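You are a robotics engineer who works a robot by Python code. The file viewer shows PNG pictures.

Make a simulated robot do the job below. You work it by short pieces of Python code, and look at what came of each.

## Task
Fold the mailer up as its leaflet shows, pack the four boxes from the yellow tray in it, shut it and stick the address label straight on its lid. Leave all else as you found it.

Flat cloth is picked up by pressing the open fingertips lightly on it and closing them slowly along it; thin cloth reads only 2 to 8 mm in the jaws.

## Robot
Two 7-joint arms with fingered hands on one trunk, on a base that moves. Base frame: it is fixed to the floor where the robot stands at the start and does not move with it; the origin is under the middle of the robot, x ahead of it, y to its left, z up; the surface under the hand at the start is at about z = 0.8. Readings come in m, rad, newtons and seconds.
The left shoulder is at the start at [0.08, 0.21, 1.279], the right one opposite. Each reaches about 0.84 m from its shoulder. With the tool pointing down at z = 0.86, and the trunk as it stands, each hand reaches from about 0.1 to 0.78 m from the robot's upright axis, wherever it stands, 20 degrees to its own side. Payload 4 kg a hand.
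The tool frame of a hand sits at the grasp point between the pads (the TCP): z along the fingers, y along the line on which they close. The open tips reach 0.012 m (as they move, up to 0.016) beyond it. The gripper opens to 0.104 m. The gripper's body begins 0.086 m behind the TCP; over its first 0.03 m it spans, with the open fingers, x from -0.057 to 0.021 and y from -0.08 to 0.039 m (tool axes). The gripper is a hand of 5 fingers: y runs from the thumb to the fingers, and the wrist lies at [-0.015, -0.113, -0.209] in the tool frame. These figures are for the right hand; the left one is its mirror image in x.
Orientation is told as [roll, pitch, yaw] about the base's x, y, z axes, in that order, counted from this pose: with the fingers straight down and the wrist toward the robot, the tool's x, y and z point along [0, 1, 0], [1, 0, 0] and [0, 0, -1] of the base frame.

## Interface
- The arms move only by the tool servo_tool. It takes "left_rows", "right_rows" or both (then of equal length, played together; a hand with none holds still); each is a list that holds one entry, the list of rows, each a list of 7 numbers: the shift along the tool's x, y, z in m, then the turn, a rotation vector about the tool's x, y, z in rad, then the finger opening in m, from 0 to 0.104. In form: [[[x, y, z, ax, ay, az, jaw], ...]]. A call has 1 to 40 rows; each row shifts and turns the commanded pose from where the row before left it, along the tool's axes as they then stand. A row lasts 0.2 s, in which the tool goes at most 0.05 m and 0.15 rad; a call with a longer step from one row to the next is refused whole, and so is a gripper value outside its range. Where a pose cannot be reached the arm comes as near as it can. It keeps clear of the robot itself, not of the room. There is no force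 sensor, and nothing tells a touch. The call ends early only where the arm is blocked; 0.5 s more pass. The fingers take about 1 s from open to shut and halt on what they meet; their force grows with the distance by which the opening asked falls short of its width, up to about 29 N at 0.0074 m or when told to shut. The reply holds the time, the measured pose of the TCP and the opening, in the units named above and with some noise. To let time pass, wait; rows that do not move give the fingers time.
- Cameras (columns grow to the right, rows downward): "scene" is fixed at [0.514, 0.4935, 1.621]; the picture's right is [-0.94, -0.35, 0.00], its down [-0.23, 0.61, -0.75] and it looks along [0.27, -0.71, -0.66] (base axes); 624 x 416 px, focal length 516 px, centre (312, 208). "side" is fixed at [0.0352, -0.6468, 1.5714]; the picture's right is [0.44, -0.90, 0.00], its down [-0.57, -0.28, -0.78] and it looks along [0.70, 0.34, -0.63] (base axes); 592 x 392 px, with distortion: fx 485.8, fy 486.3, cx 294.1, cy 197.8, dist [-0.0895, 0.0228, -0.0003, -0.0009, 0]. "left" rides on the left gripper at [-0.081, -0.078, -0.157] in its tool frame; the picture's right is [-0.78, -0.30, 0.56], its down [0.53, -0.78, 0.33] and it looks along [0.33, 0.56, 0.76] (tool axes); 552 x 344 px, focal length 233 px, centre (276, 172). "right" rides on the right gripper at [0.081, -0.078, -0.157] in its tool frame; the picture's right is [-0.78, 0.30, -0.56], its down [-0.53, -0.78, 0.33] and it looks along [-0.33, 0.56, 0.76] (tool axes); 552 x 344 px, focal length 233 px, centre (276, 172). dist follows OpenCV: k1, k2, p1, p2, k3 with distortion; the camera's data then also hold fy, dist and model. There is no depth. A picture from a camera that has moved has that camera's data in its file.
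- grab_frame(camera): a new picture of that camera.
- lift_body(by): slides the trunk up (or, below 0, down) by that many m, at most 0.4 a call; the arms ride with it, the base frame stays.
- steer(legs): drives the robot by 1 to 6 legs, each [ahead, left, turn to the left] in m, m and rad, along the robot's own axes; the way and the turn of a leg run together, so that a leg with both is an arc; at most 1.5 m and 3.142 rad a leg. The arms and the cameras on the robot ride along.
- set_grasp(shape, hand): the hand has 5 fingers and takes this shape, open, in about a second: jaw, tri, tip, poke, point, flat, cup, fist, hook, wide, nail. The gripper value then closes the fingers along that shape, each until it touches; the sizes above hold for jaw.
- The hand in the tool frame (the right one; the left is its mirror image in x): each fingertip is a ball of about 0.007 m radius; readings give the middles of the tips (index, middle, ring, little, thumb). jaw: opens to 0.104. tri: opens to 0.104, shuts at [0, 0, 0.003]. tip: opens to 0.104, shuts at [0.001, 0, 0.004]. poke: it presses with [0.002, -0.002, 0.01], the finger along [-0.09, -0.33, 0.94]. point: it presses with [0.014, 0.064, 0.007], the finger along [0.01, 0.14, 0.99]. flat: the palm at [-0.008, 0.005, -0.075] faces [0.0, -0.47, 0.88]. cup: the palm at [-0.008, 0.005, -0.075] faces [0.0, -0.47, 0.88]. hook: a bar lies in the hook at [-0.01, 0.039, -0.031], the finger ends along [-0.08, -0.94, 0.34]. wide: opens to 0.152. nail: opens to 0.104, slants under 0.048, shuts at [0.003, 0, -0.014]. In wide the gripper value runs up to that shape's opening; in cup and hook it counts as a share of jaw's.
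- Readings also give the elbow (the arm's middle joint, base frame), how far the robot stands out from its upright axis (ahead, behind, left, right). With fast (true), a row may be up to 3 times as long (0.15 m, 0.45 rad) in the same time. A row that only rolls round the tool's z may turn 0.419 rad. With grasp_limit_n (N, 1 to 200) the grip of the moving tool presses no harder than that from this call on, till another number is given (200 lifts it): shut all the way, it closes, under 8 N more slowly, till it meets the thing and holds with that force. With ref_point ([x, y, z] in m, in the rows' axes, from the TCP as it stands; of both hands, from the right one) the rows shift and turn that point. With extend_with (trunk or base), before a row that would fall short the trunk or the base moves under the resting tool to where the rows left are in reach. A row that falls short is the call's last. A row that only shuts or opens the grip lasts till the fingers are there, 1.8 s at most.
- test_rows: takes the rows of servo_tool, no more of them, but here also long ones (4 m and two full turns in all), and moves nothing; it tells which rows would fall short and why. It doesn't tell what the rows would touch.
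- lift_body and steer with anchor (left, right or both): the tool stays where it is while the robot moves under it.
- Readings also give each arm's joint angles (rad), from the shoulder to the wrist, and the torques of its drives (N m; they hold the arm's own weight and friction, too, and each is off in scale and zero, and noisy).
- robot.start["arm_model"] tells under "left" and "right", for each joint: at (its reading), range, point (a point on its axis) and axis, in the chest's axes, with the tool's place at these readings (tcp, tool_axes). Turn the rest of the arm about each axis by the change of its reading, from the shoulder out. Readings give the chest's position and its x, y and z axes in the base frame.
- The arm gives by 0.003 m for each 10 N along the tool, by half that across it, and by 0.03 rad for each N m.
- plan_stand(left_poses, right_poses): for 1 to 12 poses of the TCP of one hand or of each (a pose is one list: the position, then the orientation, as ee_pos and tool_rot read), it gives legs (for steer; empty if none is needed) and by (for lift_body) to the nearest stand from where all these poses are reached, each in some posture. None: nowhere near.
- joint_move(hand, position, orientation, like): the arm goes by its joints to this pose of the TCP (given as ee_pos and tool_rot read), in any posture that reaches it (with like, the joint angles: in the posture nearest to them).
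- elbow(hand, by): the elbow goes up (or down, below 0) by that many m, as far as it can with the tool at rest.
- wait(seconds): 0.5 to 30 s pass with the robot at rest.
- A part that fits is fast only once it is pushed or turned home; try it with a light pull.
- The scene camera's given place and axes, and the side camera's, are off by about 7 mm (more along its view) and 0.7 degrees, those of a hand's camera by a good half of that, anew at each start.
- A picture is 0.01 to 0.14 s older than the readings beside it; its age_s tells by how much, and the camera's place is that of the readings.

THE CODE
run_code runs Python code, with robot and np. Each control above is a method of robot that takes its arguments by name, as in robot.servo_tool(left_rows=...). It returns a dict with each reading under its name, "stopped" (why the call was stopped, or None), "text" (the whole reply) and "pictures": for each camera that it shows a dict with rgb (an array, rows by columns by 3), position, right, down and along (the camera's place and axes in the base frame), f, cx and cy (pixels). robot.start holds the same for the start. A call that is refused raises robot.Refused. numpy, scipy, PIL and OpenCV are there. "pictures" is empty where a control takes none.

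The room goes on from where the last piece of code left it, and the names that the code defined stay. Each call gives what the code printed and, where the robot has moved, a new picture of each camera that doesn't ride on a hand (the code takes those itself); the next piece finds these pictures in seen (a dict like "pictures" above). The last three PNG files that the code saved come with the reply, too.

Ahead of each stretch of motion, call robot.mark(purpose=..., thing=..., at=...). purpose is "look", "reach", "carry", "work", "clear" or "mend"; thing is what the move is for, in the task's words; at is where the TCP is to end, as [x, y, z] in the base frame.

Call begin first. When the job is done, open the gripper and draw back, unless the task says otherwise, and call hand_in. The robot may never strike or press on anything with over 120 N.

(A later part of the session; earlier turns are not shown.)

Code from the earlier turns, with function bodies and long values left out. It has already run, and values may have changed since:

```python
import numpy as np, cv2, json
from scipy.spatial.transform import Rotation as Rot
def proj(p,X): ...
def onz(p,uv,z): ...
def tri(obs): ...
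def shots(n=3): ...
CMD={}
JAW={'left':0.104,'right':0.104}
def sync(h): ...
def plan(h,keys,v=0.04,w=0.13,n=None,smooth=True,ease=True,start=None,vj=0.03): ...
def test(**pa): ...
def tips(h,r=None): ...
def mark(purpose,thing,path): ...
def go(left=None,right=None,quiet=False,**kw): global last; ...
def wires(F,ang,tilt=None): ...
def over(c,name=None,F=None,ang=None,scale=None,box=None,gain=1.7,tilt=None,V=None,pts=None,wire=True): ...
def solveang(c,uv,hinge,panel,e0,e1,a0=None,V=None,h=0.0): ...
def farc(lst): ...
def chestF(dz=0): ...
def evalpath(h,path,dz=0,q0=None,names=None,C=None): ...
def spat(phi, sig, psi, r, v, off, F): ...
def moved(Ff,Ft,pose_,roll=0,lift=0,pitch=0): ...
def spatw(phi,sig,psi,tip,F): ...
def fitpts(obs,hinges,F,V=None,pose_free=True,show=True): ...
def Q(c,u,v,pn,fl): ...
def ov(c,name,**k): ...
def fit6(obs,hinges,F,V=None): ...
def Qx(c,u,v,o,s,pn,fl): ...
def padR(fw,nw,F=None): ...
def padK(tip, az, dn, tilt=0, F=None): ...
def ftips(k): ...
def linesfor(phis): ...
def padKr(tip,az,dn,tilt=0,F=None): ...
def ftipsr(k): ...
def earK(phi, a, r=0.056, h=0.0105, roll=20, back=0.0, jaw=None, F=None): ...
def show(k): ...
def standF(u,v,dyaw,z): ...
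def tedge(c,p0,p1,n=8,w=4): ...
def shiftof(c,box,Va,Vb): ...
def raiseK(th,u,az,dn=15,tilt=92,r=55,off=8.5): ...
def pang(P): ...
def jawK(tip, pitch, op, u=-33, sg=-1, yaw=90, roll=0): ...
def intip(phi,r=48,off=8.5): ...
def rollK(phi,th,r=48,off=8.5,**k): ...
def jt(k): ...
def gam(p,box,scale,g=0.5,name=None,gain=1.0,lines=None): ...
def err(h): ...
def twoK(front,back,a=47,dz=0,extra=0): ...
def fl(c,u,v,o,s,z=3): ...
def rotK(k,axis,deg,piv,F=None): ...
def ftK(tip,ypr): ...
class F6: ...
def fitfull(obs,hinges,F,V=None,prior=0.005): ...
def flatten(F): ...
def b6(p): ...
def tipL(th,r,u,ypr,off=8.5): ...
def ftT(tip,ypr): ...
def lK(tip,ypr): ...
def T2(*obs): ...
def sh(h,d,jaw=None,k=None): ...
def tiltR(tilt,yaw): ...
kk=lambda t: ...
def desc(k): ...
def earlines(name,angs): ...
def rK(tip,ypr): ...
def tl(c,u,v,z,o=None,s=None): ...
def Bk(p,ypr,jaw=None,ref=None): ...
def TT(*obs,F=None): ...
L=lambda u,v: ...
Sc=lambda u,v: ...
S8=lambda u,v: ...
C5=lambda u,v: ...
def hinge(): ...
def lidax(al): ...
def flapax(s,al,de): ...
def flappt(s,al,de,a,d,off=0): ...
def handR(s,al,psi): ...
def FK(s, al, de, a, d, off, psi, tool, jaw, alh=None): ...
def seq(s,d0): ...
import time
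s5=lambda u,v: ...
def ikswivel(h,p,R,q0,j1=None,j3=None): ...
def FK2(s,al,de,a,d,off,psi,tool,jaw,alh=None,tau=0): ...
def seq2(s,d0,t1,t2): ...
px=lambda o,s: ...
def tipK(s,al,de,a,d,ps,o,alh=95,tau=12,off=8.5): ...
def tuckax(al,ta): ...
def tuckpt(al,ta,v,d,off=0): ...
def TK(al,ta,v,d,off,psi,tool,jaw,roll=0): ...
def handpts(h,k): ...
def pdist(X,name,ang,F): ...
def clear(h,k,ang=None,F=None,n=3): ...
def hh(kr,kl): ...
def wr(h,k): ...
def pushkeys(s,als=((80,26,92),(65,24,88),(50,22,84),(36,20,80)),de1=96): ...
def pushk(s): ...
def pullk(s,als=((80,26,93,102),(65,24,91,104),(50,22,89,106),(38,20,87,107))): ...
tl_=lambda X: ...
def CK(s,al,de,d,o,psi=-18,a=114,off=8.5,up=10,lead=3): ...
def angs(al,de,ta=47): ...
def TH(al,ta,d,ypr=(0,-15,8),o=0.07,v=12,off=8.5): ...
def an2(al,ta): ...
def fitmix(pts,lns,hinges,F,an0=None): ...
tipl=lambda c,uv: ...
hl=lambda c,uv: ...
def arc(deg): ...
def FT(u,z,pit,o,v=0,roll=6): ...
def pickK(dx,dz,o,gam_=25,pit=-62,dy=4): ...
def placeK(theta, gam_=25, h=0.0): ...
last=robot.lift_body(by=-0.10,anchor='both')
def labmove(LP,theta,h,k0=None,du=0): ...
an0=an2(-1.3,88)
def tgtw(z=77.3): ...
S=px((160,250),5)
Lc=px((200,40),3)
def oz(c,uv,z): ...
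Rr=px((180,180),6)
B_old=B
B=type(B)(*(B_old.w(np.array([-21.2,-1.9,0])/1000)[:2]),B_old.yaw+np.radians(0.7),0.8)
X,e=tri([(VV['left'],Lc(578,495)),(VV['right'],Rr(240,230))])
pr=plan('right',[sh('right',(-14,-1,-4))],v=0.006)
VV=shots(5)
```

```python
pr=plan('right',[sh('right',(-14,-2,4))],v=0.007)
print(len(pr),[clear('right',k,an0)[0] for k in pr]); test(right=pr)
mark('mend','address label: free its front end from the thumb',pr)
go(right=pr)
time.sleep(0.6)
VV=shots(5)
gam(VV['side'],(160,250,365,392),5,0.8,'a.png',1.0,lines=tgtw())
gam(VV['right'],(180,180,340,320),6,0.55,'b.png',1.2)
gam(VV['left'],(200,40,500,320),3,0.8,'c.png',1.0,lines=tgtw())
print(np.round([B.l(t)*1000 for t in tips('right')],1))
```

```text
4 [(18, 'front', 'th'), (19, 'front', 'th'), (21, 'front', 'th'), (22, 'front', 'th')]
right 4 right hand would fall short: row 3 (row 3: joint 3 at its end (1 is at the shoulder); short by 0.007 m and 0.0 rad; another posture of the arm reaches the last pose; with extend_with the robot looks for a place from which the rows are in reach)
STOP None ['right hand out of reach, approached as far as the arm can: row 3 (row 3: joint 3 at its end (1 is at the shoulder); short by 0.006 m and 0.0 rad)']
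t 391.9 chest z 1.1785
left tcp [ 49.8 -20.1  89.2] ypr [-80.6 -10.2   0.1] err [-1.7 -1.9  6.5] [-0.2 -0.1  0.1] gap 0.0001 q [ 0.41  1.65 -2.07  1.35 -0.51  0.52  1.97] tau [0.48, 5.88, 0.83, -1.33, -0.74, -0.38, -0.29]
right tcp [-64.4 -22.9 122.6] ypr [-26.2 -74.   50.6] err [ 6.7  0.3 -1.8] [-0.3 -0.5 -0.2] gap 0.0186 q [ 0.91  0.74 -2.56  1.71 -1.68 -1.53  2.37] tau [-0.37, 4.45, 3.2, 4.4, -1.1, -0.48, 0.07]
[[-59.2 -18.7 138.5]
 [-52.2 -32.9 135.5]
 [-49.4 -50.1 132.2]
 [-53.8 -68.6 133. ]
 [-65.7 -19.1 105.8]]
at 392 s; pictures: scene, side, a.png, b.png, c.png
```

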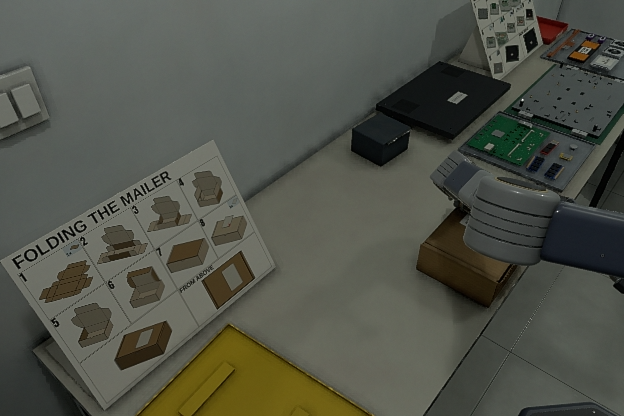

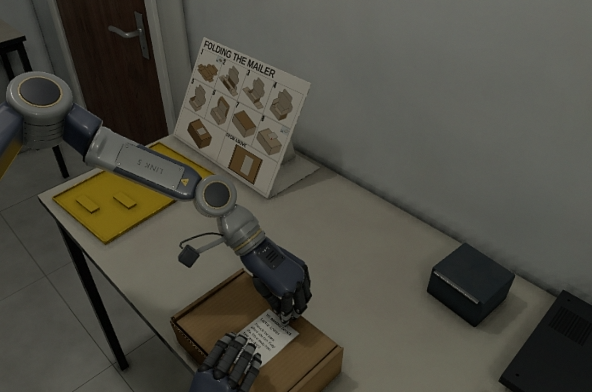

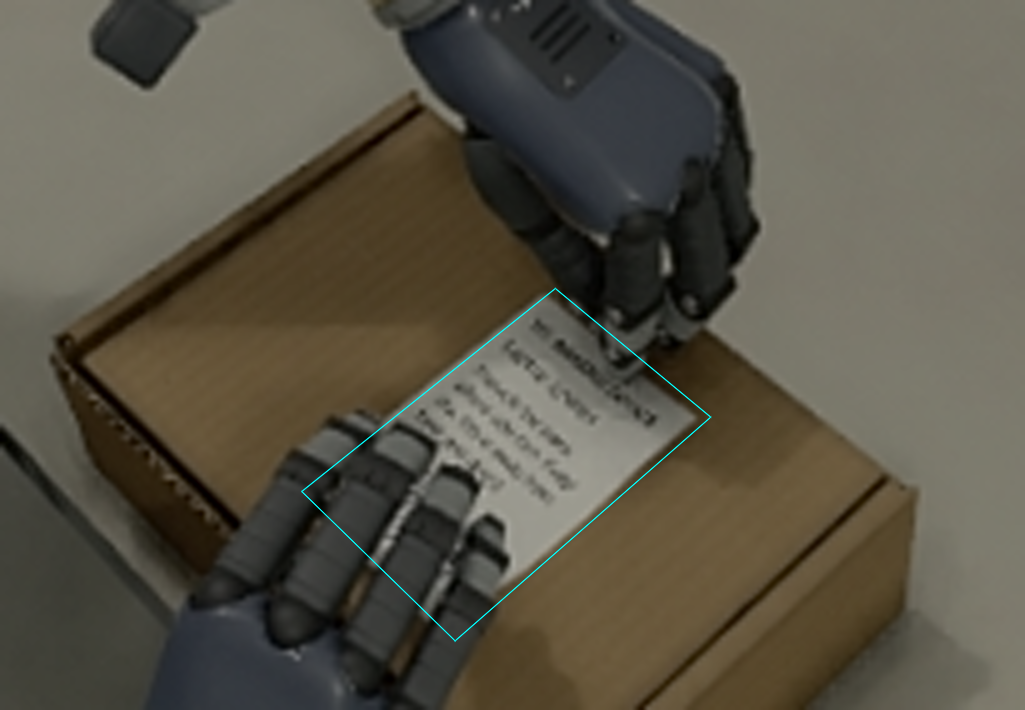

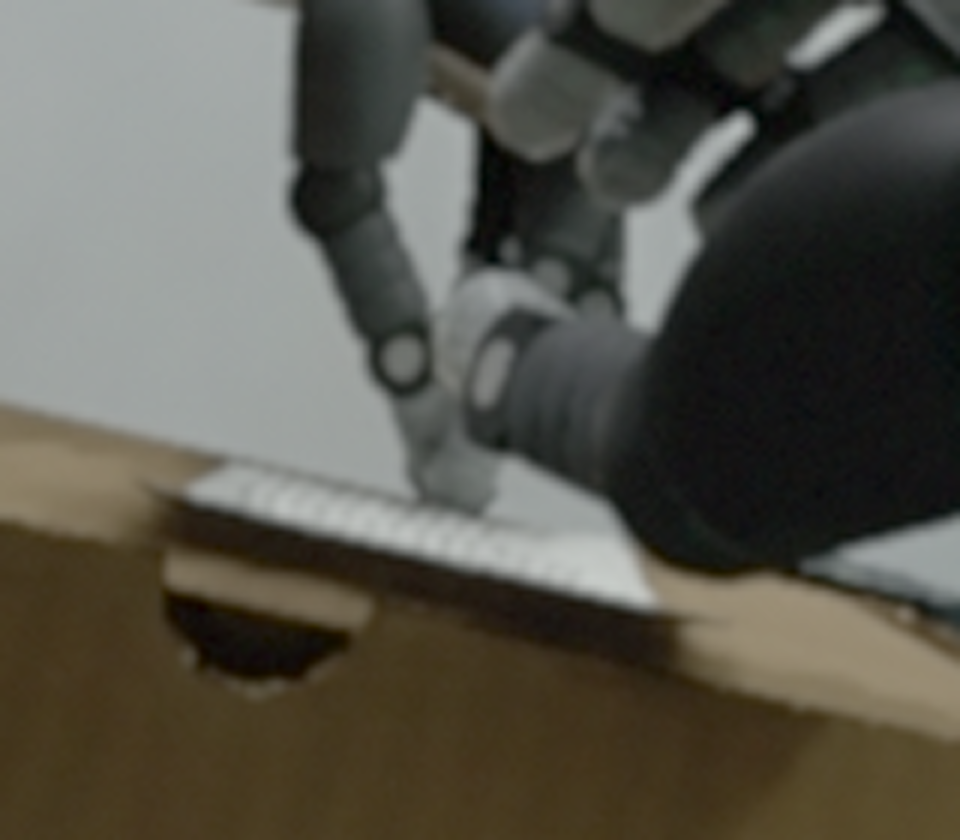

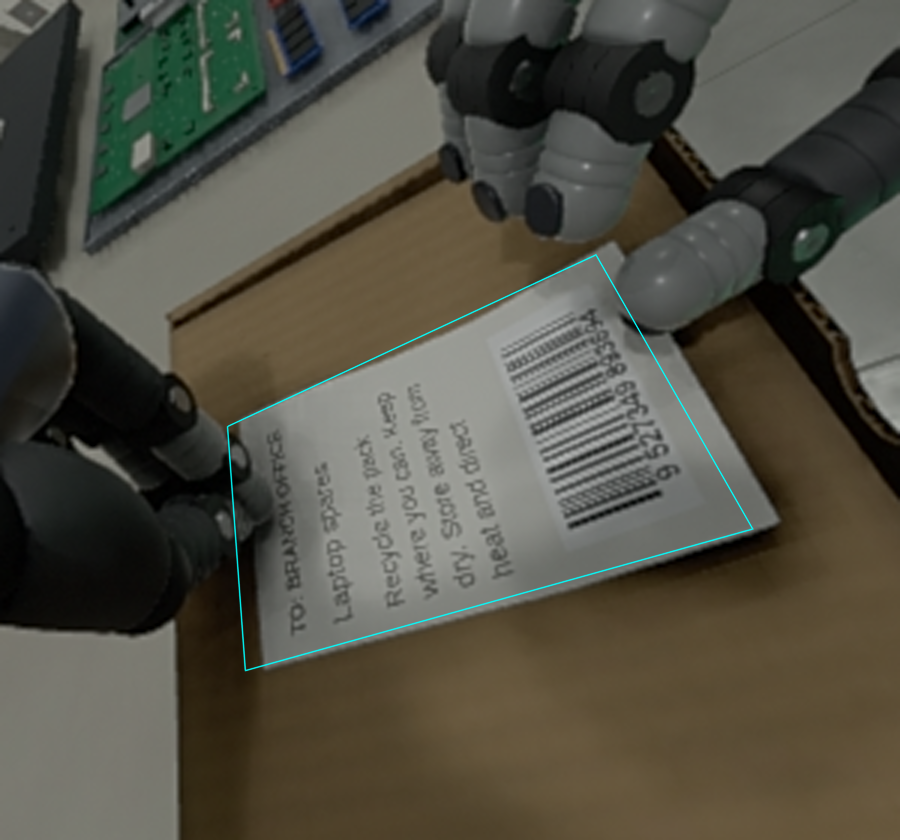

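```python
print(desc(CMD['right']+(JAW['right'],)),desc(CMD['left']+(JAW['left'],)))
for tgt,ypr in [((-100,-200,200),(20,-25,0)),((-100,-230,200),(30,-25,0)),((-60,-250,200),(30,-20,0))]:
    kmid=Bk((-80,-50,155),(-8,-58,28),0.03)
    kend=Bk(tgt,ypr,0.07)
    pr=plan('right',[kmid,kend],v=0.035)
    print(tgt,len(pr),min(clear('right',k,an0)[0] for k in pr),min(hh(k,CMD['left']+(0.0,)) for k in pr)); test(right=pr)
    X,r,n=handpts('right',kend); uv=proj(VV['side'],X); print(uv.min(0),uv.max(0))
print(proj(VV['side'],tgtw()[0]))
```

```text
([-71.0, -23.2, 124.4], [-26.2, -73.4, 50.8], 0.018, [[-59.0, -33.0, 137.0], [-74.0, -20.0, 108.0]]) ([51.6, -18.2, 82.7], [-80.7, -10.0, 0.0], 0.0, [[42.0, -27.0, 80.0], [50.0, -11.0, 79.0]])
(-100, -200, 200) 9 (30, 'front', 'th') (85, 'rng', 'idx')
right 9 right hand would fall short: row 1, 2, 3, 4, 5, 6, 7, 8, 9 (row 1: joint 3 at its end (1 is at the shoulder); short by 0.004 m and 0.035 rad; the last pose is in reach with the trunk moved by 0.05 m; with extend_with the robot looks for a place from which the rows are in reach)
[155.26920232 371.04264778] [343.71889435 557.57998777]
(-100, -230, 200) 10 (30, 'front', 'th') (85, 'rng', 'idx')
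right 10 right hand would fall short: row 2, 3, 4, 5, 6, 7, 8, 9, 10 (row 2: joint 3 at its end (1 is at the shoulder); short by 0.016 m and 0.122 rad; another posture of the arm reaches the last pose; with extend_with the robot looks for a place from which the rows are in reach)
[190.01203472 387.02432142] [361.89592123 606.97021788]
(-60, -250, 200) 11 (30, 'front', 'th') (86, 'rng', 'idx')
right 11 right hand would fall short: row 1, 2, 3, 4, 5, 6, 7, 8, 9, 10, 11 (row 1: joint 3 at its end (1 is at the shoulder); short by 0.005 m and 0.035 rad; another posture of the arm reaches the last pose; with extend_with the robot looks for a place from which the rows are in reach)
[243.3325965  373.98189315] [399.58412462 557.32833842]
[[270.97519988 307.59597906]
 [302.03792804 333.33195533]
 [250.9140891  378.07606199]
 [220.24173898 348.19255964]
 [270.97519988 307.59597906]]
at 392 s; pictures: scene, side
```

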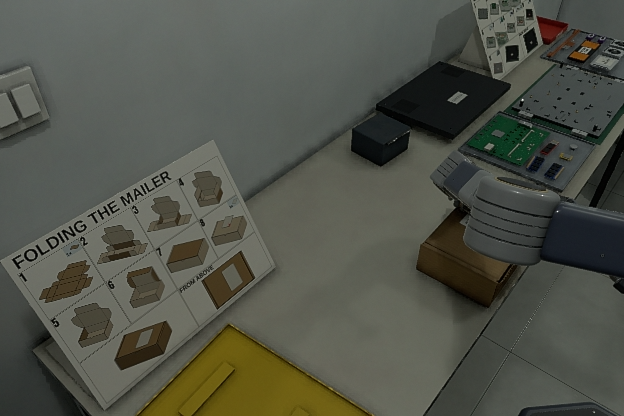

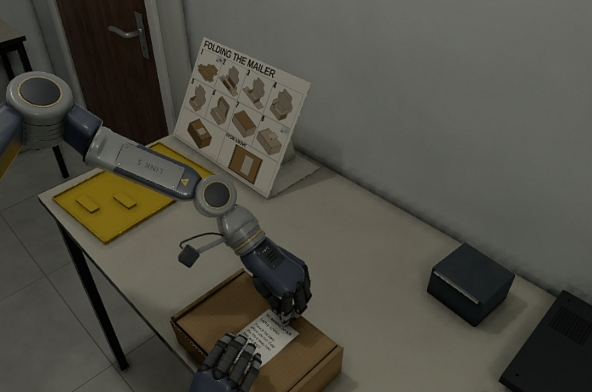

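```python
sync('right')
print(robot.start['arm_model']['right'] if False else [j['range'] for j in robot.start['arm_model']['right']['joints']] if 'joints' in robot.start['arm_model']['right'] else robot.start['arm_model']['right'].keys())
for d in [(10,0,0),(0,-15,0),(0,15,0),(0,0,20),(0,-30,30),(10,-30,30),(20,-30,40),(0,-60,60)]:
    pr=plan('right',[sh('right',d)],v=0.02); print(d,end=' '); test(right=pr)
print(np.round(B.l(np.array(last['right_elbow']))*1000), np.round(B.l(np.array(last['chest position']))*1000))
```

```text
dict_keys(['at', 'range', 'point', 'axis', 'slides', 'tcp', 'tool_axes', 'ax', 'pt', 'q0', 'rng', 'Rt'])
(10, 0, 0) right 1 every row is in reach
(0, -15, 0) right 1 right hand would fall short: row 1 (row 1: joint 3 at its end (1 is at the shoulder); short by 0.014 m and 0.0 rad; another posture of the arm reaches the last pose; with extend_with the robot looks for a place from which the rows are in reach)
(0, 15, 0) right 1 every row is in reach
(0, 0, 20) right 1 every row is in reach
(0, -30, 30) right 4 right hand would fall short: row 1, 2, 3 (row 1: joint 3 at its end (1 is at the shoulder); short by 0.004 m and 0.0 rad; another posture of the arm reaches the last pose; with extend_with the robot looks for a place from which the rows are in reach)
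(10, -30, 30) right 4 right hand would fall short: row 3 (row 3: joint 3 at its end (1 is at the shoulder); short by 0.006 m and 0.0 rad; another posture of the arm reaches the last pose; with extend_with the robot looks for a place from which the rows are in reach)
(20, -30, 40) right 4 every row is in reach
(0, -60, 60) right 6 right hand would fall short: row 1, 2, 3, 4, 5 (row 1: joint 3 at its end (1 is at the shoulder); short by 0.006 m and 0.0 rad; another posture of the arm reaches the last pose; with extend_with the robot looks for a place from which the rows are in reach)
[-267. -387.  167.] [-464.    2.  379.]
at 392 s; pictures: scene, side
```

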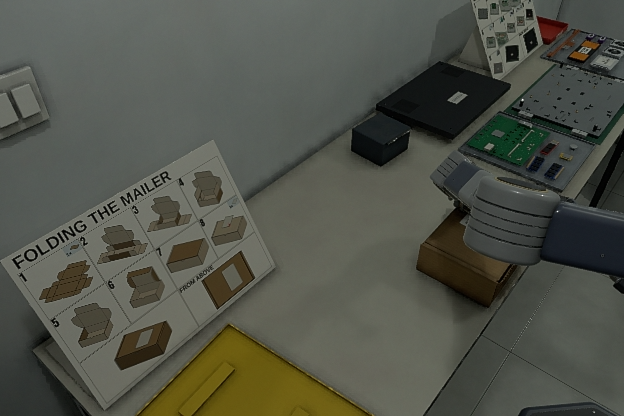

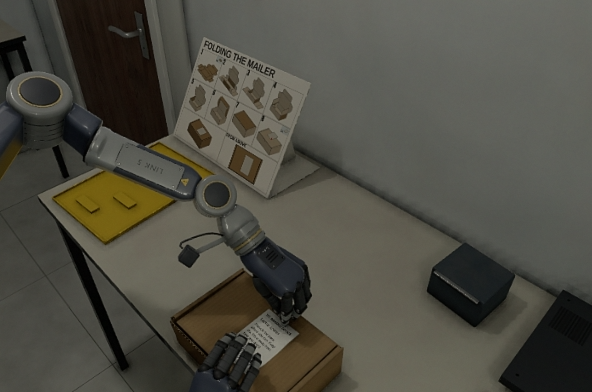

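```python
from scipy.spatial.transform import Slerp
def mixR(Ra,Rb,t): return Ra@Rot.from_rotvec(t*Rot.from_matrix(Ra.T@Rb).as_rotvec()).as_matrix()
for mid,fr,tgt,ypr in [((-45,-35,160),0.25,(-10,-200,200),(20,-25,0)),((-45,-40,160),0.35,(-10,-200,200),(30,-20,0)),((-45,-40,160),0.3,(0,-200,190),(0,-20,0)),((-45,-40,160),0.3,(20,-220,190),(20,-10,0)),((-45,-40,160),0.3,(-20,-200,190),(45,-30,0))]:
    kend=Bk(tgt,ypr,0.07)
    kmid=(B.w(np.array(mid)/1000),mixR(CMD['right'][1],kend[1],fr),0.025)
    pr=plan('right',[kmid,kend],v=0.035)
    print(tgt,ypr,len(pr),min(clear('right',k,an0)[0] for k in pr),min(hh(k,CMD['left']+(0.0,)) for k in pr)); test(right=pr)
    X,r,n=handpts('right',kend); uv=proj(VV['side'],X); print(uv.min(0),uv.max(0))
```

```text
(-10, -200, 200) (20, -25, 0) 9 (34, 'front', 'th') (54, 'mid', 'palm')
right 9 every row is in reach
[230.3879686  326.27655616] [391.66651286 471.07867922]
(-10, -200, 200) (30, -20, 0) 10 (29, 'front', 'th') (53, 'mid', 'palm')
right 10 every row is in reach
[248.78330916 324.78196707] [390.27063717 458.50086663]
(0, -200, 190) (0, -20, 0) 10 (31, 'front', 'th') (53, 'idx', 'palm')
right 10 every row is in reach
[228.08018252 328.28046928] [399.04692243 411.04276418]
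(20, -220, 190) (20, -10, 0) 11 (30, 'front', 'th') (50, 'idx', 'palm')
right 11 every row is in reach
[279.398638   323.37280096] [419.50280048 400.31601096]
(-20, -200, 190) (45, -30, 0) 9 (32, 'front', 'th') (55, 'mid', 'palm')
right 9 every row is in reach
[271.73507372 336.69349878] [383.92369727 519.95552864]
at 392 s; pictures: scene, side
```

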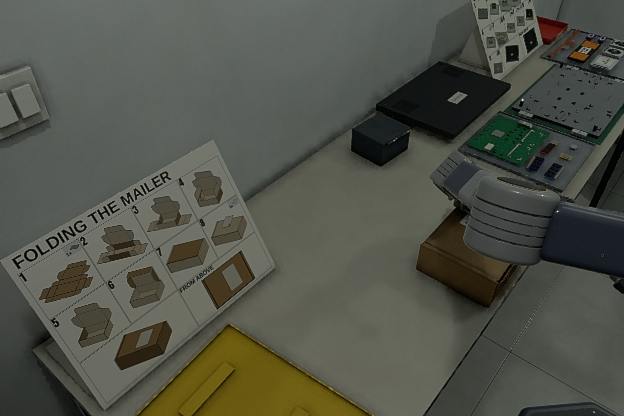

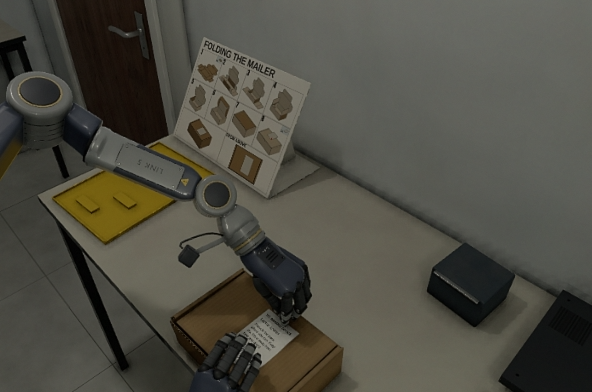

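```python
kend=Bk((-20,-205,190),(45,-30,0),0.07)
kmid=(B.w(np.array((-45,-40,160))/1000),mixR(CMD['right'][1],kend[1],0.3),0.025)
pr=plan('right',[kmid,kend],v=0.035)
mark('clear','address label',pr); go(right=pr)
Y=(-80,-10,0)
keys=[lK(p,Y) for p in [(25,-47,80.5),(24,-20,80.3),(23,7,80.5),(8,9,80),(-7,7,79.5),(-7,-20,79.3),(-7,-46,79.5)]]
pl=plan('left',keys,v=0.014)
print(len(pl),min(hh(CMD['right']+(0.07,),k) for k in pl)); test(left=pl)
```

```text
t 395.4 chest z 1.1789
left tcp [ 50.  -20.1  89.1] ypr [-80.5 -10.2  -0. ] err [-1.6 -1.9  6.4] [-0.2 -0.   0.2] gap 0.0001 q [ 0.41  1.65 -2.07  1.34 -0.51  0.52  1.97] tau [0.31, 6.05, 0.73, -1.21, -0.72, -0.49, -0.29]
right tcp [ -18.4 -203.6  192.2] ypr [ 44.9 -30.1  -0.1] err [1.6 1.4 2.2] [ 0.  -0.2 -0.1] gap 0.0689 q [ 1.6   1.32 -1.68  2.02 -1.17  0.54  2.39] tau [0.11, 7.67, 5.17, 1.67, 0.46, -0.77, -0.01]
14 (109, 'idx', 'palm')
left 14 every row is in reach
at 395 s; pictures: scene, side
```

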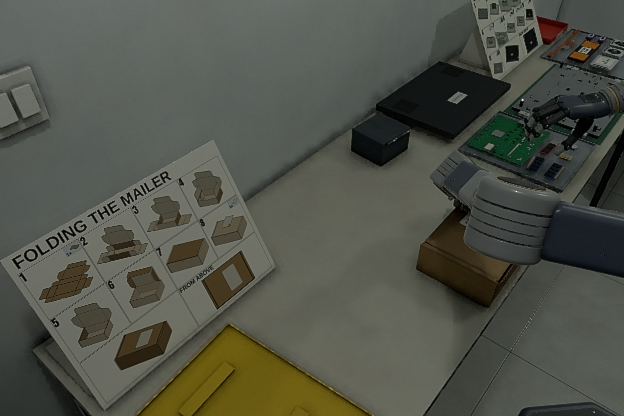

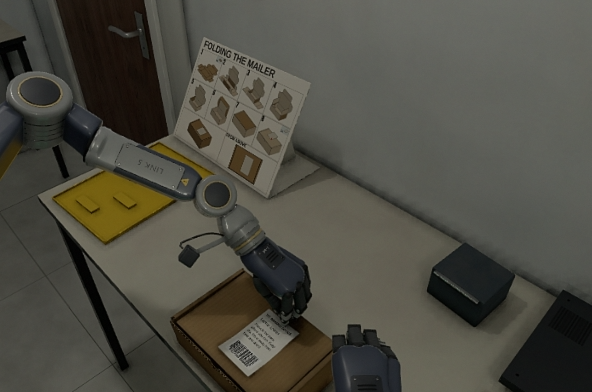

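```python
V0=shots(3)
pl=plan('left',keys[:3],v=0.014)
mark('work','address label: smooth it onto the lid',pl); go(left=pl)
print(np.round([B.l(t)*1000 for t in tips('left')],1))
time.sleep(0.6)
VV=shots(3)
gam(V0['side'],(160,250,365,392),5,0.8,'a.png',1.0,lines=tgtw())
gam(VV['side'],(160,250,365,392),5,0.8,'b.png',1.0,lines=tgtw())
gam(VV['left'],(200,40,500,320),3,0.8,'c.png',1.0,lines=tgtw())
```

```text
t 397.3 chest z 1.1783
left tcp [27.6 11.6 88.7] ypr [-80.  -10.5   0.2] err [-0.  -3.9  5.5] [-0.5 -0.3  0.1] gap 0.0001 q [ 0.54  1.67 -2.08  1.48 -0.51  0.48  1.94] tau [1.17, 6.08, 0.58, -1.45, -0.72, 0.26, -0.21]
right tcp [ -19.3 -204.8  192.8] ypr [ 44.8 -30.1  -0.1] err [0.7 0.2 2.8] [ 0.  -0.1 -0.2] gap 0.0689 q [ 1.6   1.32 -1.68  2.02 -1.16  0.54  2.39] tau [-0.41, 8.16, 5.15, 1.71, 0.38, -0.87, 0.04]
[[ 21.8   7.1  85.5]
 [ 37.6  11.2  86.4]
 [ 54.7  12.3  88.9]
 [ 70.   15.8 101.9]
 [ 28.5   9.6  89.1]]
at 397 s; pictures: scene, side, a.png, b.png, c.png
```

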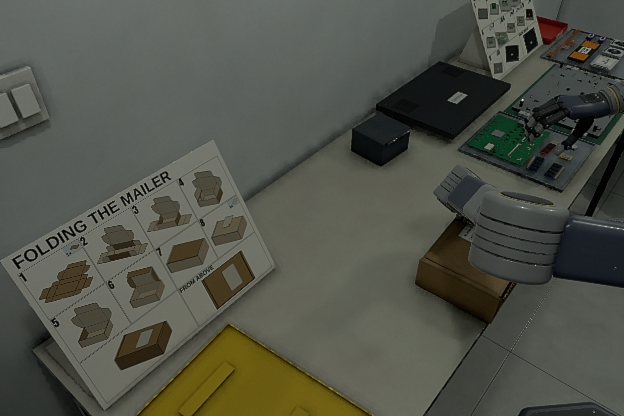

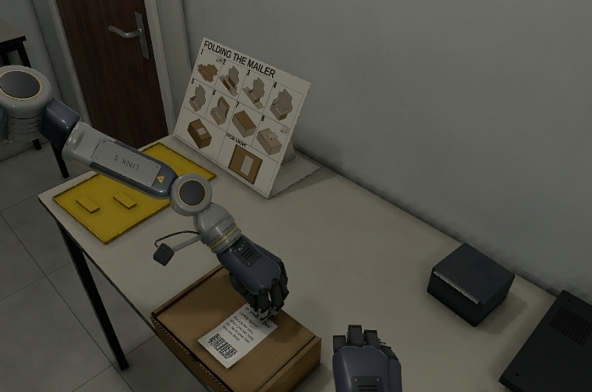

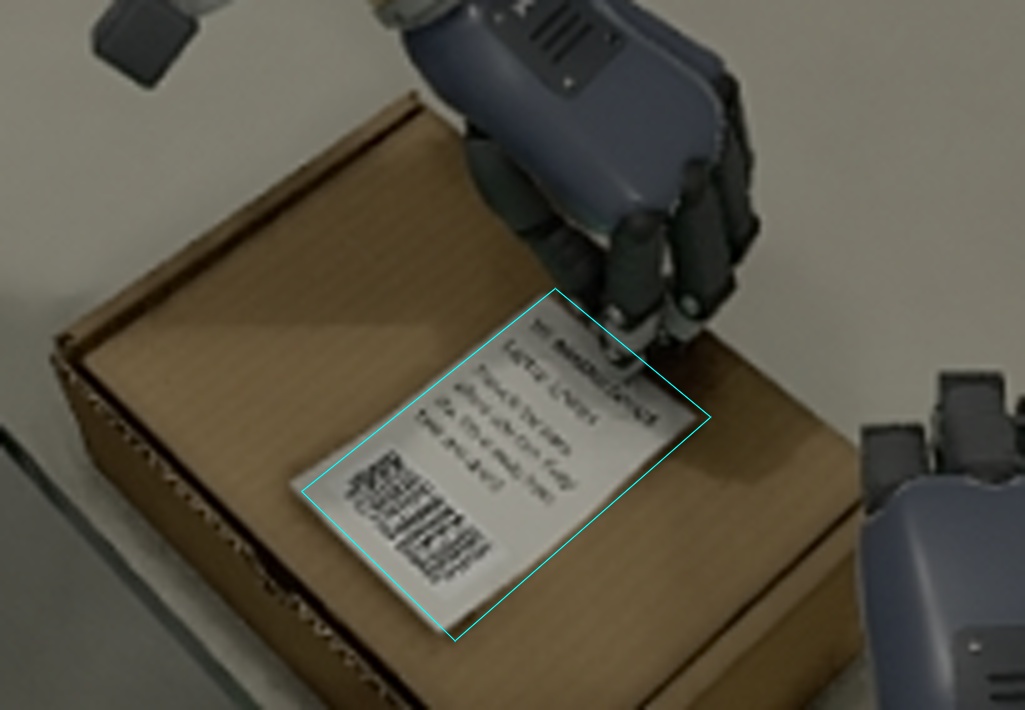

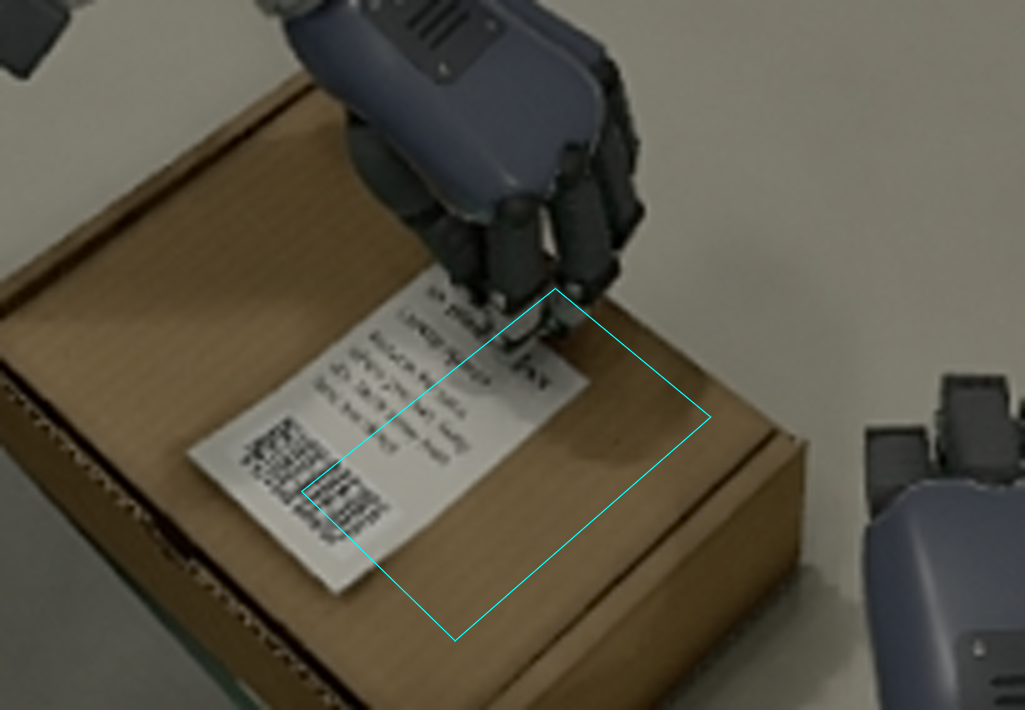

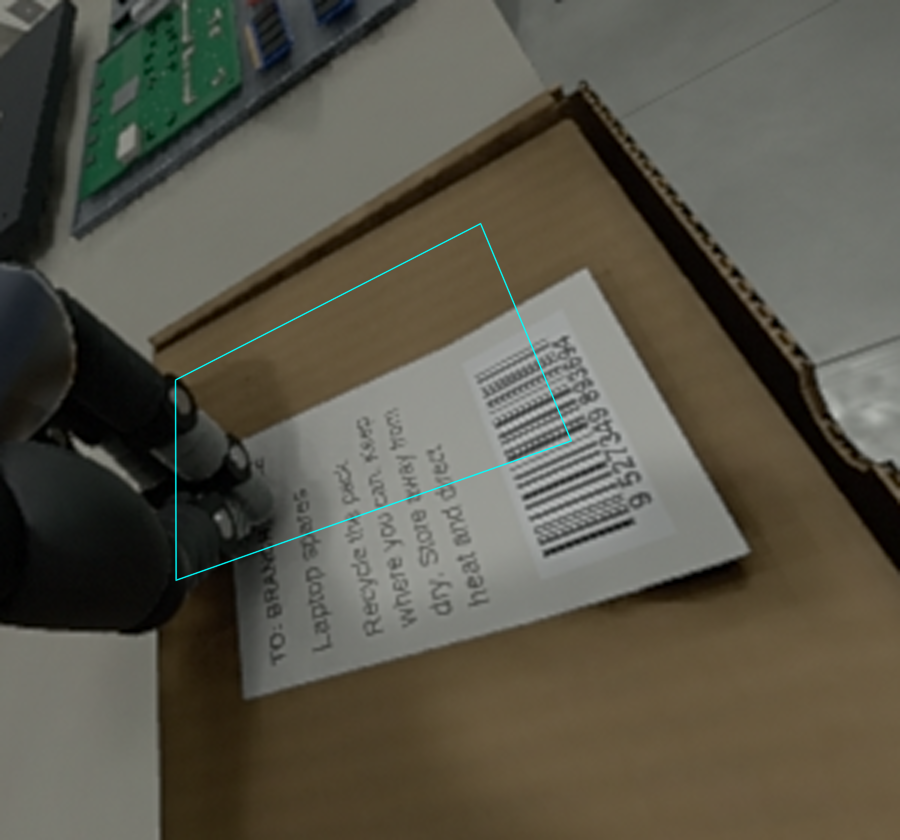

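```python
VV=shots(5)
def Bshift(B0,du,dv,dyaw): return type(B0)(*(B0.w(np.array([du,dv,0])/1000)[:2]),B0.yaw+np.radians(dyaw),0.8)
def lidw(F): return [F.w(np.array(x)/1000) for x in ([[77.3,-117,77],[77.3,114,77],[-82,114,74],[-82,-117,74],[77.3,-117,77]],[[80.6,123.7,0],[-82.3,123.7,0]],[[80.6,123.7,0],[80.6,127.2,77]],[[81.7,-127.3,77],[83,-126.9,0]])]
gam(VV['side'],(140,250,345,392),5,0.8,'a.png',1.0,lines=lidw(B))
gam(VV['scene'],(395,190,570,340),5,0.8,'b.png',1.0,lines=lidw(B))
gam(VV['left'],(200,20,552,344),3,0.8,'c.png',1.0)
```

```text
at 397 s; pictures: a.png, b.png, c.png
```

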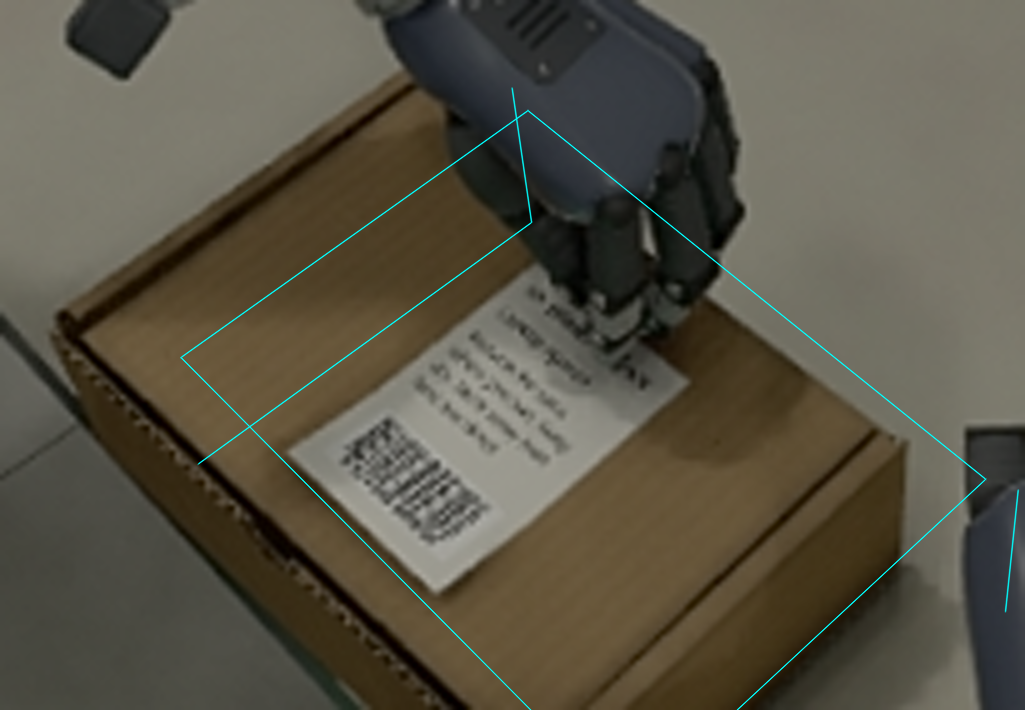

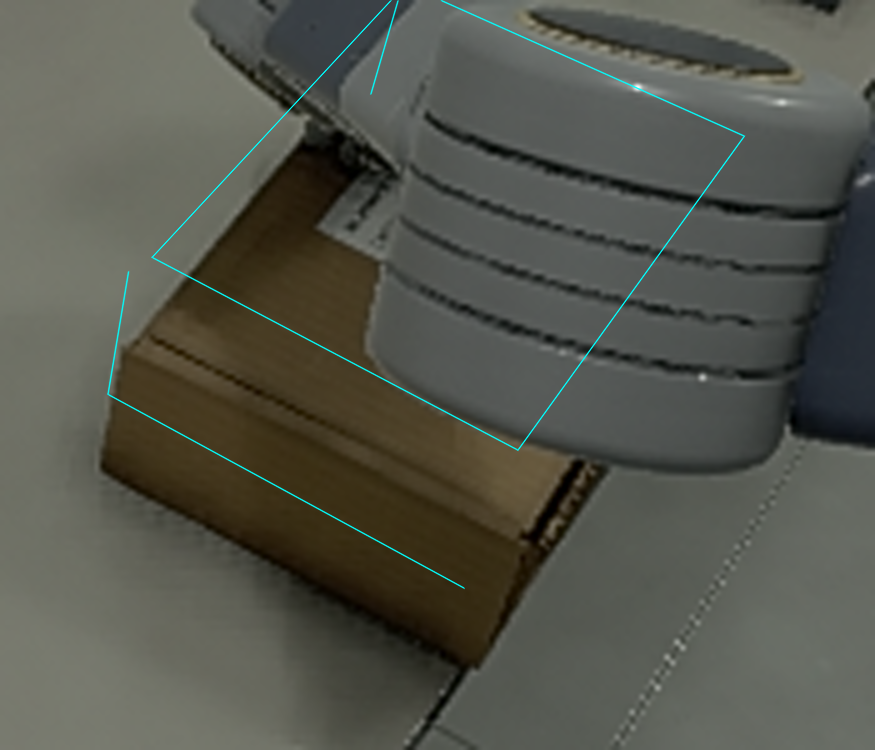

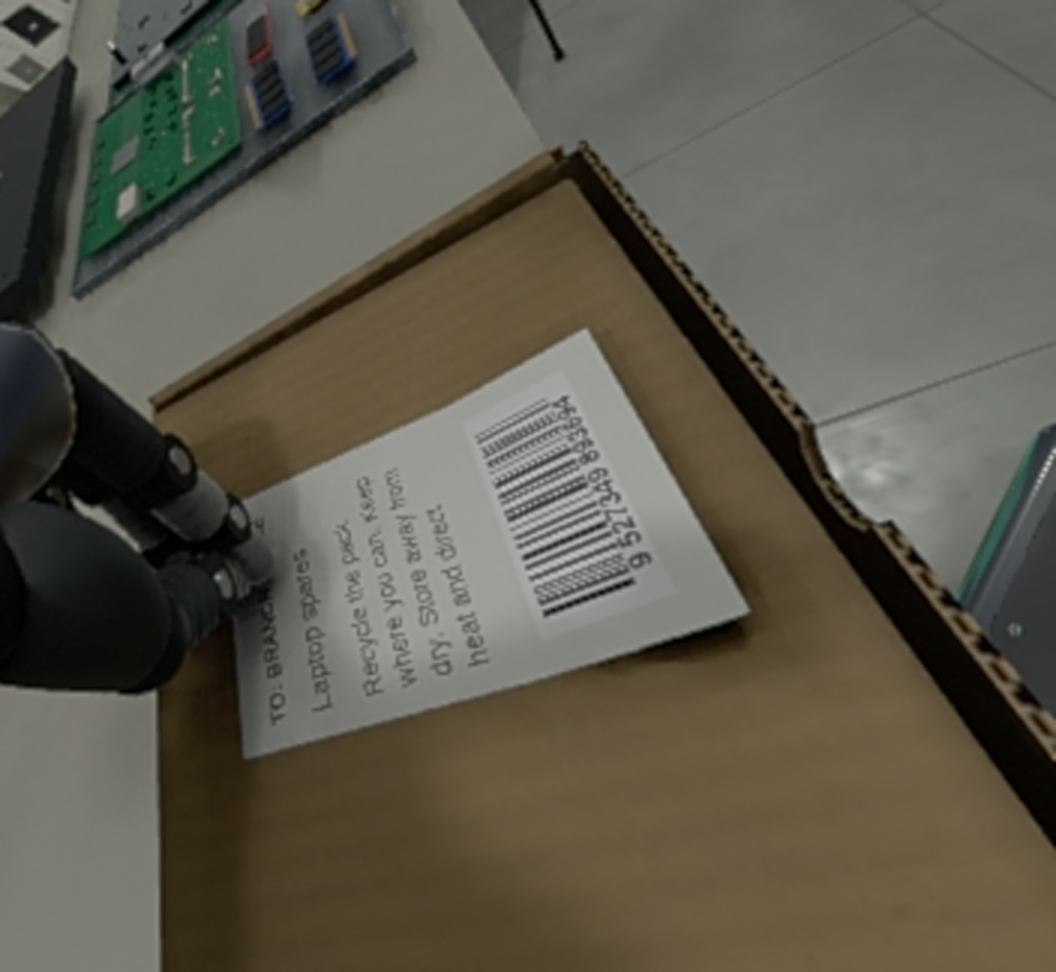

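```python
S=px((140,250),5); C=px((395,190),5); Lc=px((200,20),3)
obs=[('scene',C(477,667),(-82.3,123.7,0)),('scene',C(100,468),(80.6,123.7,0)),('scene',C(122,348),(80.6,127.2,77)),('side',S(908,443),(81.7,-127.3,77)),('side',S(902,562),(83,-126.9,0)),('side',S(875,431),(77.4,-116.9,77)),('side',S(80,338),(-81.6,112.3,73)),('side',S(52,320),(-85.8,124,77))]
def fitB(obs,B0):
    P=np.array([(B0.l(onz(VV[c],uv,0.8+m[2]/1000))*1000)[:2] for c,uv,m in obs]); M=np.array([m[:2] for _,_,m in obs])
    a=P-P.mean(0); b=M-M.mean(0); th=np.arctan2((b[:,0]*a[:,1]-b[:,1]*a[:,0]).sum(),(a*b).sum())
    Rm=np.array([[np.cos(th),-np.sin(th)],[np.sin(th),np.cos(th)]]); t=P.mean(0)-Rm@M.mean(0)
    print('shift',t.round(1),np.degrees(th).round(2),'res',(P-(M@Rm.T+t)).round(1).tolist())
    return Bshift(B0,t[0],t[1],np.degrees(th))
B_mid=B; B=fitB(obs,B)
for nm,a,b in [('front L',S(288,453),Lc(750,612)),('front R',S(438,594),Lc(587,328))]:
    X,e=tri([(VV['side'],a),(VV['left'],b)]); print(nm,np.round(B.l(X)*1000,1),np.round(np.array(e)*1000,1))
print('far R',oz('side',S(690,382),77.3),'far L',oz('left',Lc(244,758),77.3),oz('scene',C(316,228),77.3))
X,e=tri([(VV['scene'],C(316,228)),(VV['left'],Lc(244,758))]); print('far L',np.round(B.l(X)*1000,1),e)
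print('table edge',oz('scene',C(465,670),0),oz('scene',C(410,745),0),oz('left',Lc(460,0),0),oz('left',Lc(545,145),0))
print(np.round([B.l(t)*1000 for t in tips('left')],1))
full=VV['side']; print('dispenser',oz('side',np.array([474,327]),0),oz('side',np.array([427,290]),0))
```

```text
shift [-16.   35.9] 1.94 res [[-0.4, -0.5], [1.3, -0.7], [0.3, 0.4], [-0.4, -0.8], [0.9, 0.4], [-0.0, 0.1], [-1.1, 1.1], [-0.5, 0.0]]
front L [-64.4  19.   79.2] [0.6 0.6]
front R [-65.  -57.   78.8] [0.9 0.9]
far R [ 49.2 -57.6  77.3] far L [48.3 18.1 77.3] [49.8 18.6 77.3]
far L [49.9 17.2 75.6] [0.0004497797697191423, 0.0004497797697190895]
table edge [-79.6 127.3   0. ] [-77.  172.3   0. ] [-101.5 -393.5    0. ] [ -93.7 -230.3    0. ]
[[ 36.8 -30.1  85.5]
 [ 52.7 -26.4  86.4]
 [ 69.8 -26.   88.9]
 [ 85.3 -23.  101.9]
 [ 43.6 -27.7  89.1]]
dispenser [ 339.  -294.5    0. ] [ 357.5 -178.4    0. ]
at 397 s; pictures: none, as the robot has not moved
```

```python
pl=plan('left',[sh('left',(52,-6,0))],v=0.014)
test(left=pl)
mark('mend','mailer: slide it back from the table edge',pl); go(left=pl)
print(np.round([B.l(t)*1000 for t in tips('left')],1))
time.sleep(0.6)
VV=shots(5)
Bg=Bshift(B,47,0,0)
gam(VV['side'],(160,240,365,392),5,0.8,'a.png',1.0,lines=lidw(Bg))
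gam(VV['scene'],(375,180,550,330),5,0.8,'b.png',1.0,lines=lidw(Bg))
gam(VV['left'],(200,20,552,344),3,0.8,'c.png',1.0)
```

```text
left 5 every row is in reach
t 398.8 chest z 1.1751
left tcp [ 92.5 -30.9  88. ] ypr [-82.  -10.3  -0.3] err [-2.4 -3.1  4.8] [-0.3  0.2 -0.1] gap 0.0001 q [ 0.45  1.62 -2.03  1.24 -0.5   0.64  1.91] tau [1.01, 6.92, 1.5, -1.9, -0.96, -1.23, -0.38]
right tcp [ -11.7 -240.1  193. ] ypr [ 43.1 -30.1  -0.1] err [0.5 0.5 3. ] [ 0.1 -0.1 -0. ] gap 0.0689 q [ 1.6   1.33 -1.67  2.02 -1.16  0.55  2.4 ] tau [-0.36, 7.81, 5.15, 1.77, 0.39, -0.84, 0.03]
[[ 86.5 -35.2  84.9]
 [102.5 -31.6  85.6]
 [119.6 -31.2  88. ]
 [135.2 -28.3 100.8]
 [ 93.4 -32.9  88.4]]
at 399 s; pictures: scene, side, a.png, b.png, c.png
```

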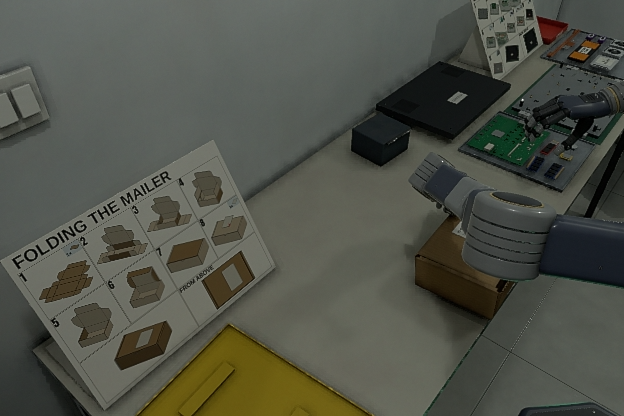

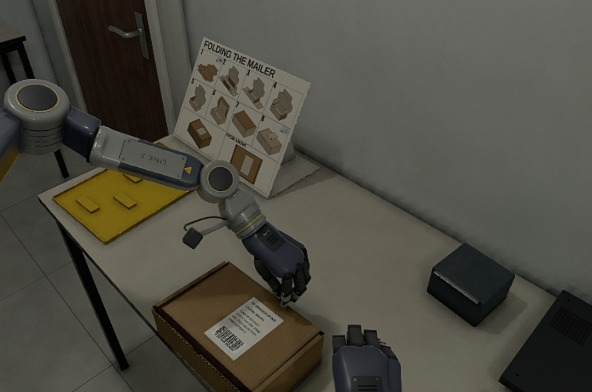

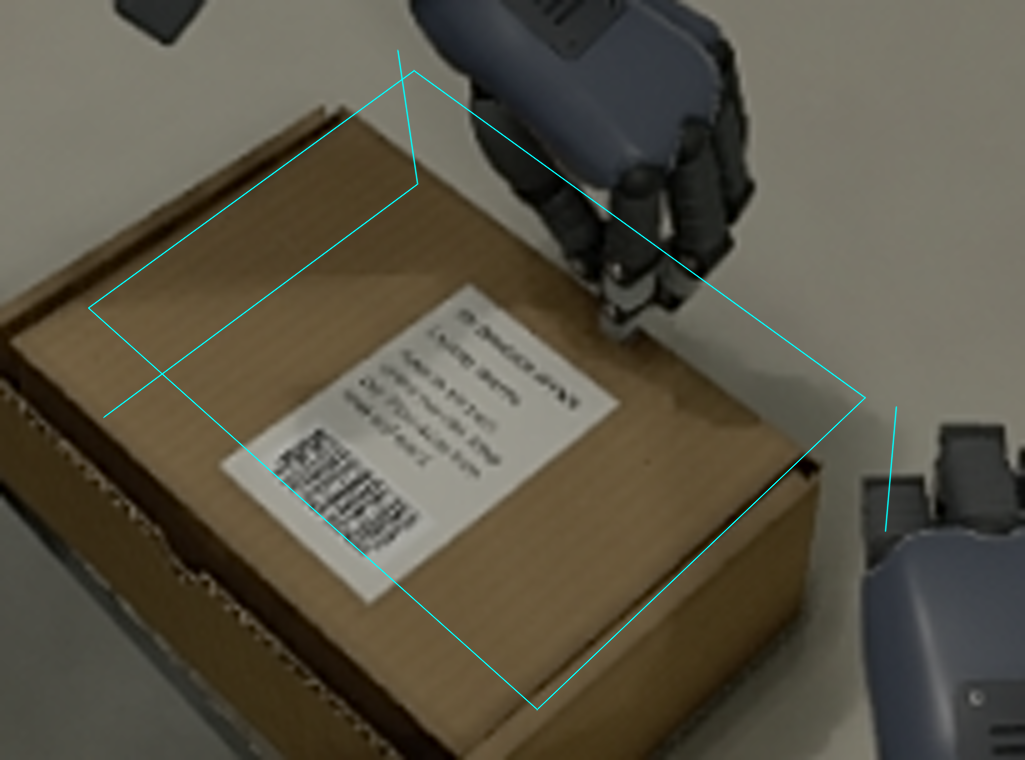

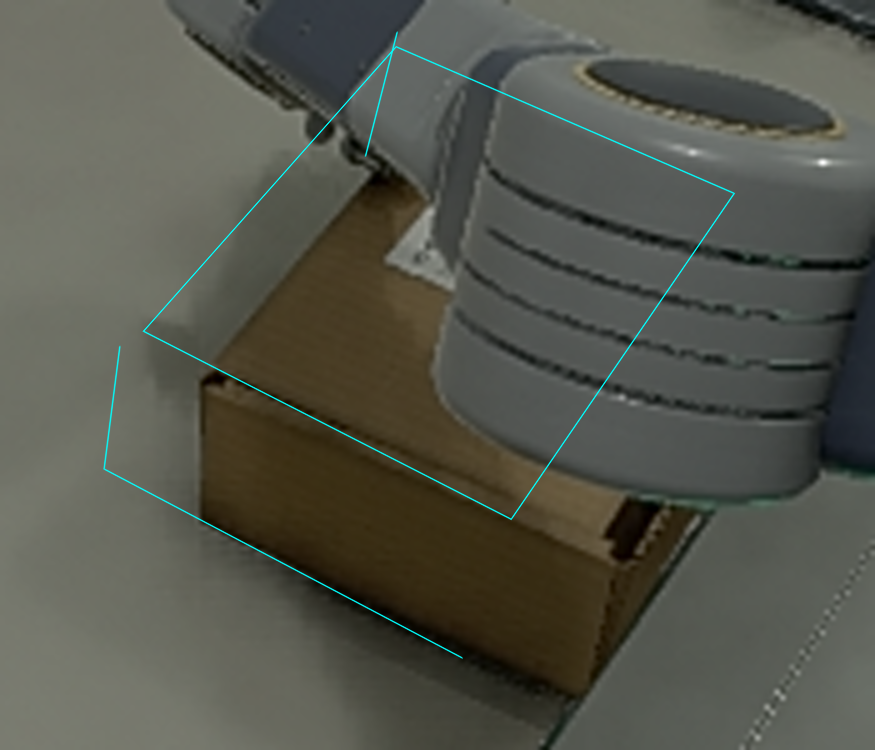

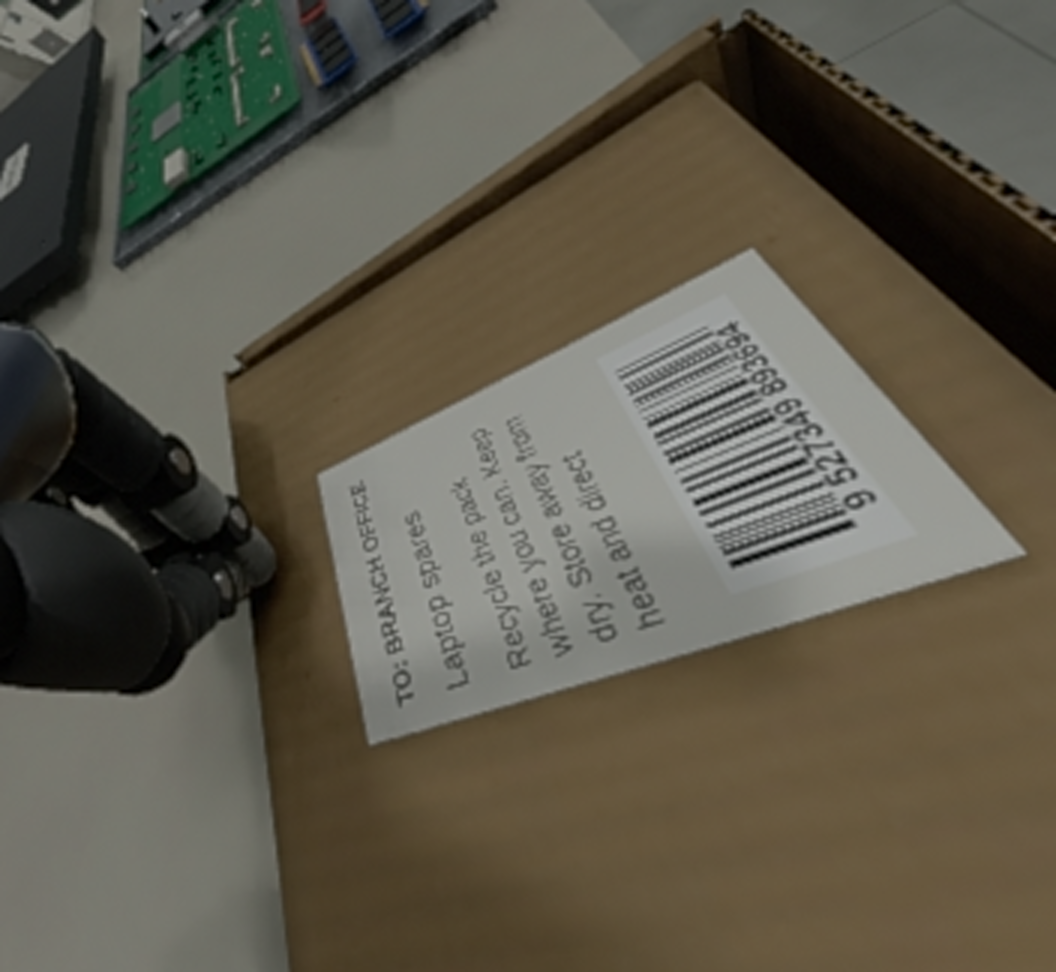

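```python
gam(VV['side'],(140,245,335,392),6,0.7,'a.png',1.0,lines=lidw(B))
gam(VV['scene'],(400,200,530,330),8,0.7,'b.png',1.0,lines=lidw(B))
gam(VV['right'],(0,0,552,344),2,0.7,'c.png',1.0,lines=lidw(B))
```

```text
at 399 s; pictures: a.png, b.png, c.png
```

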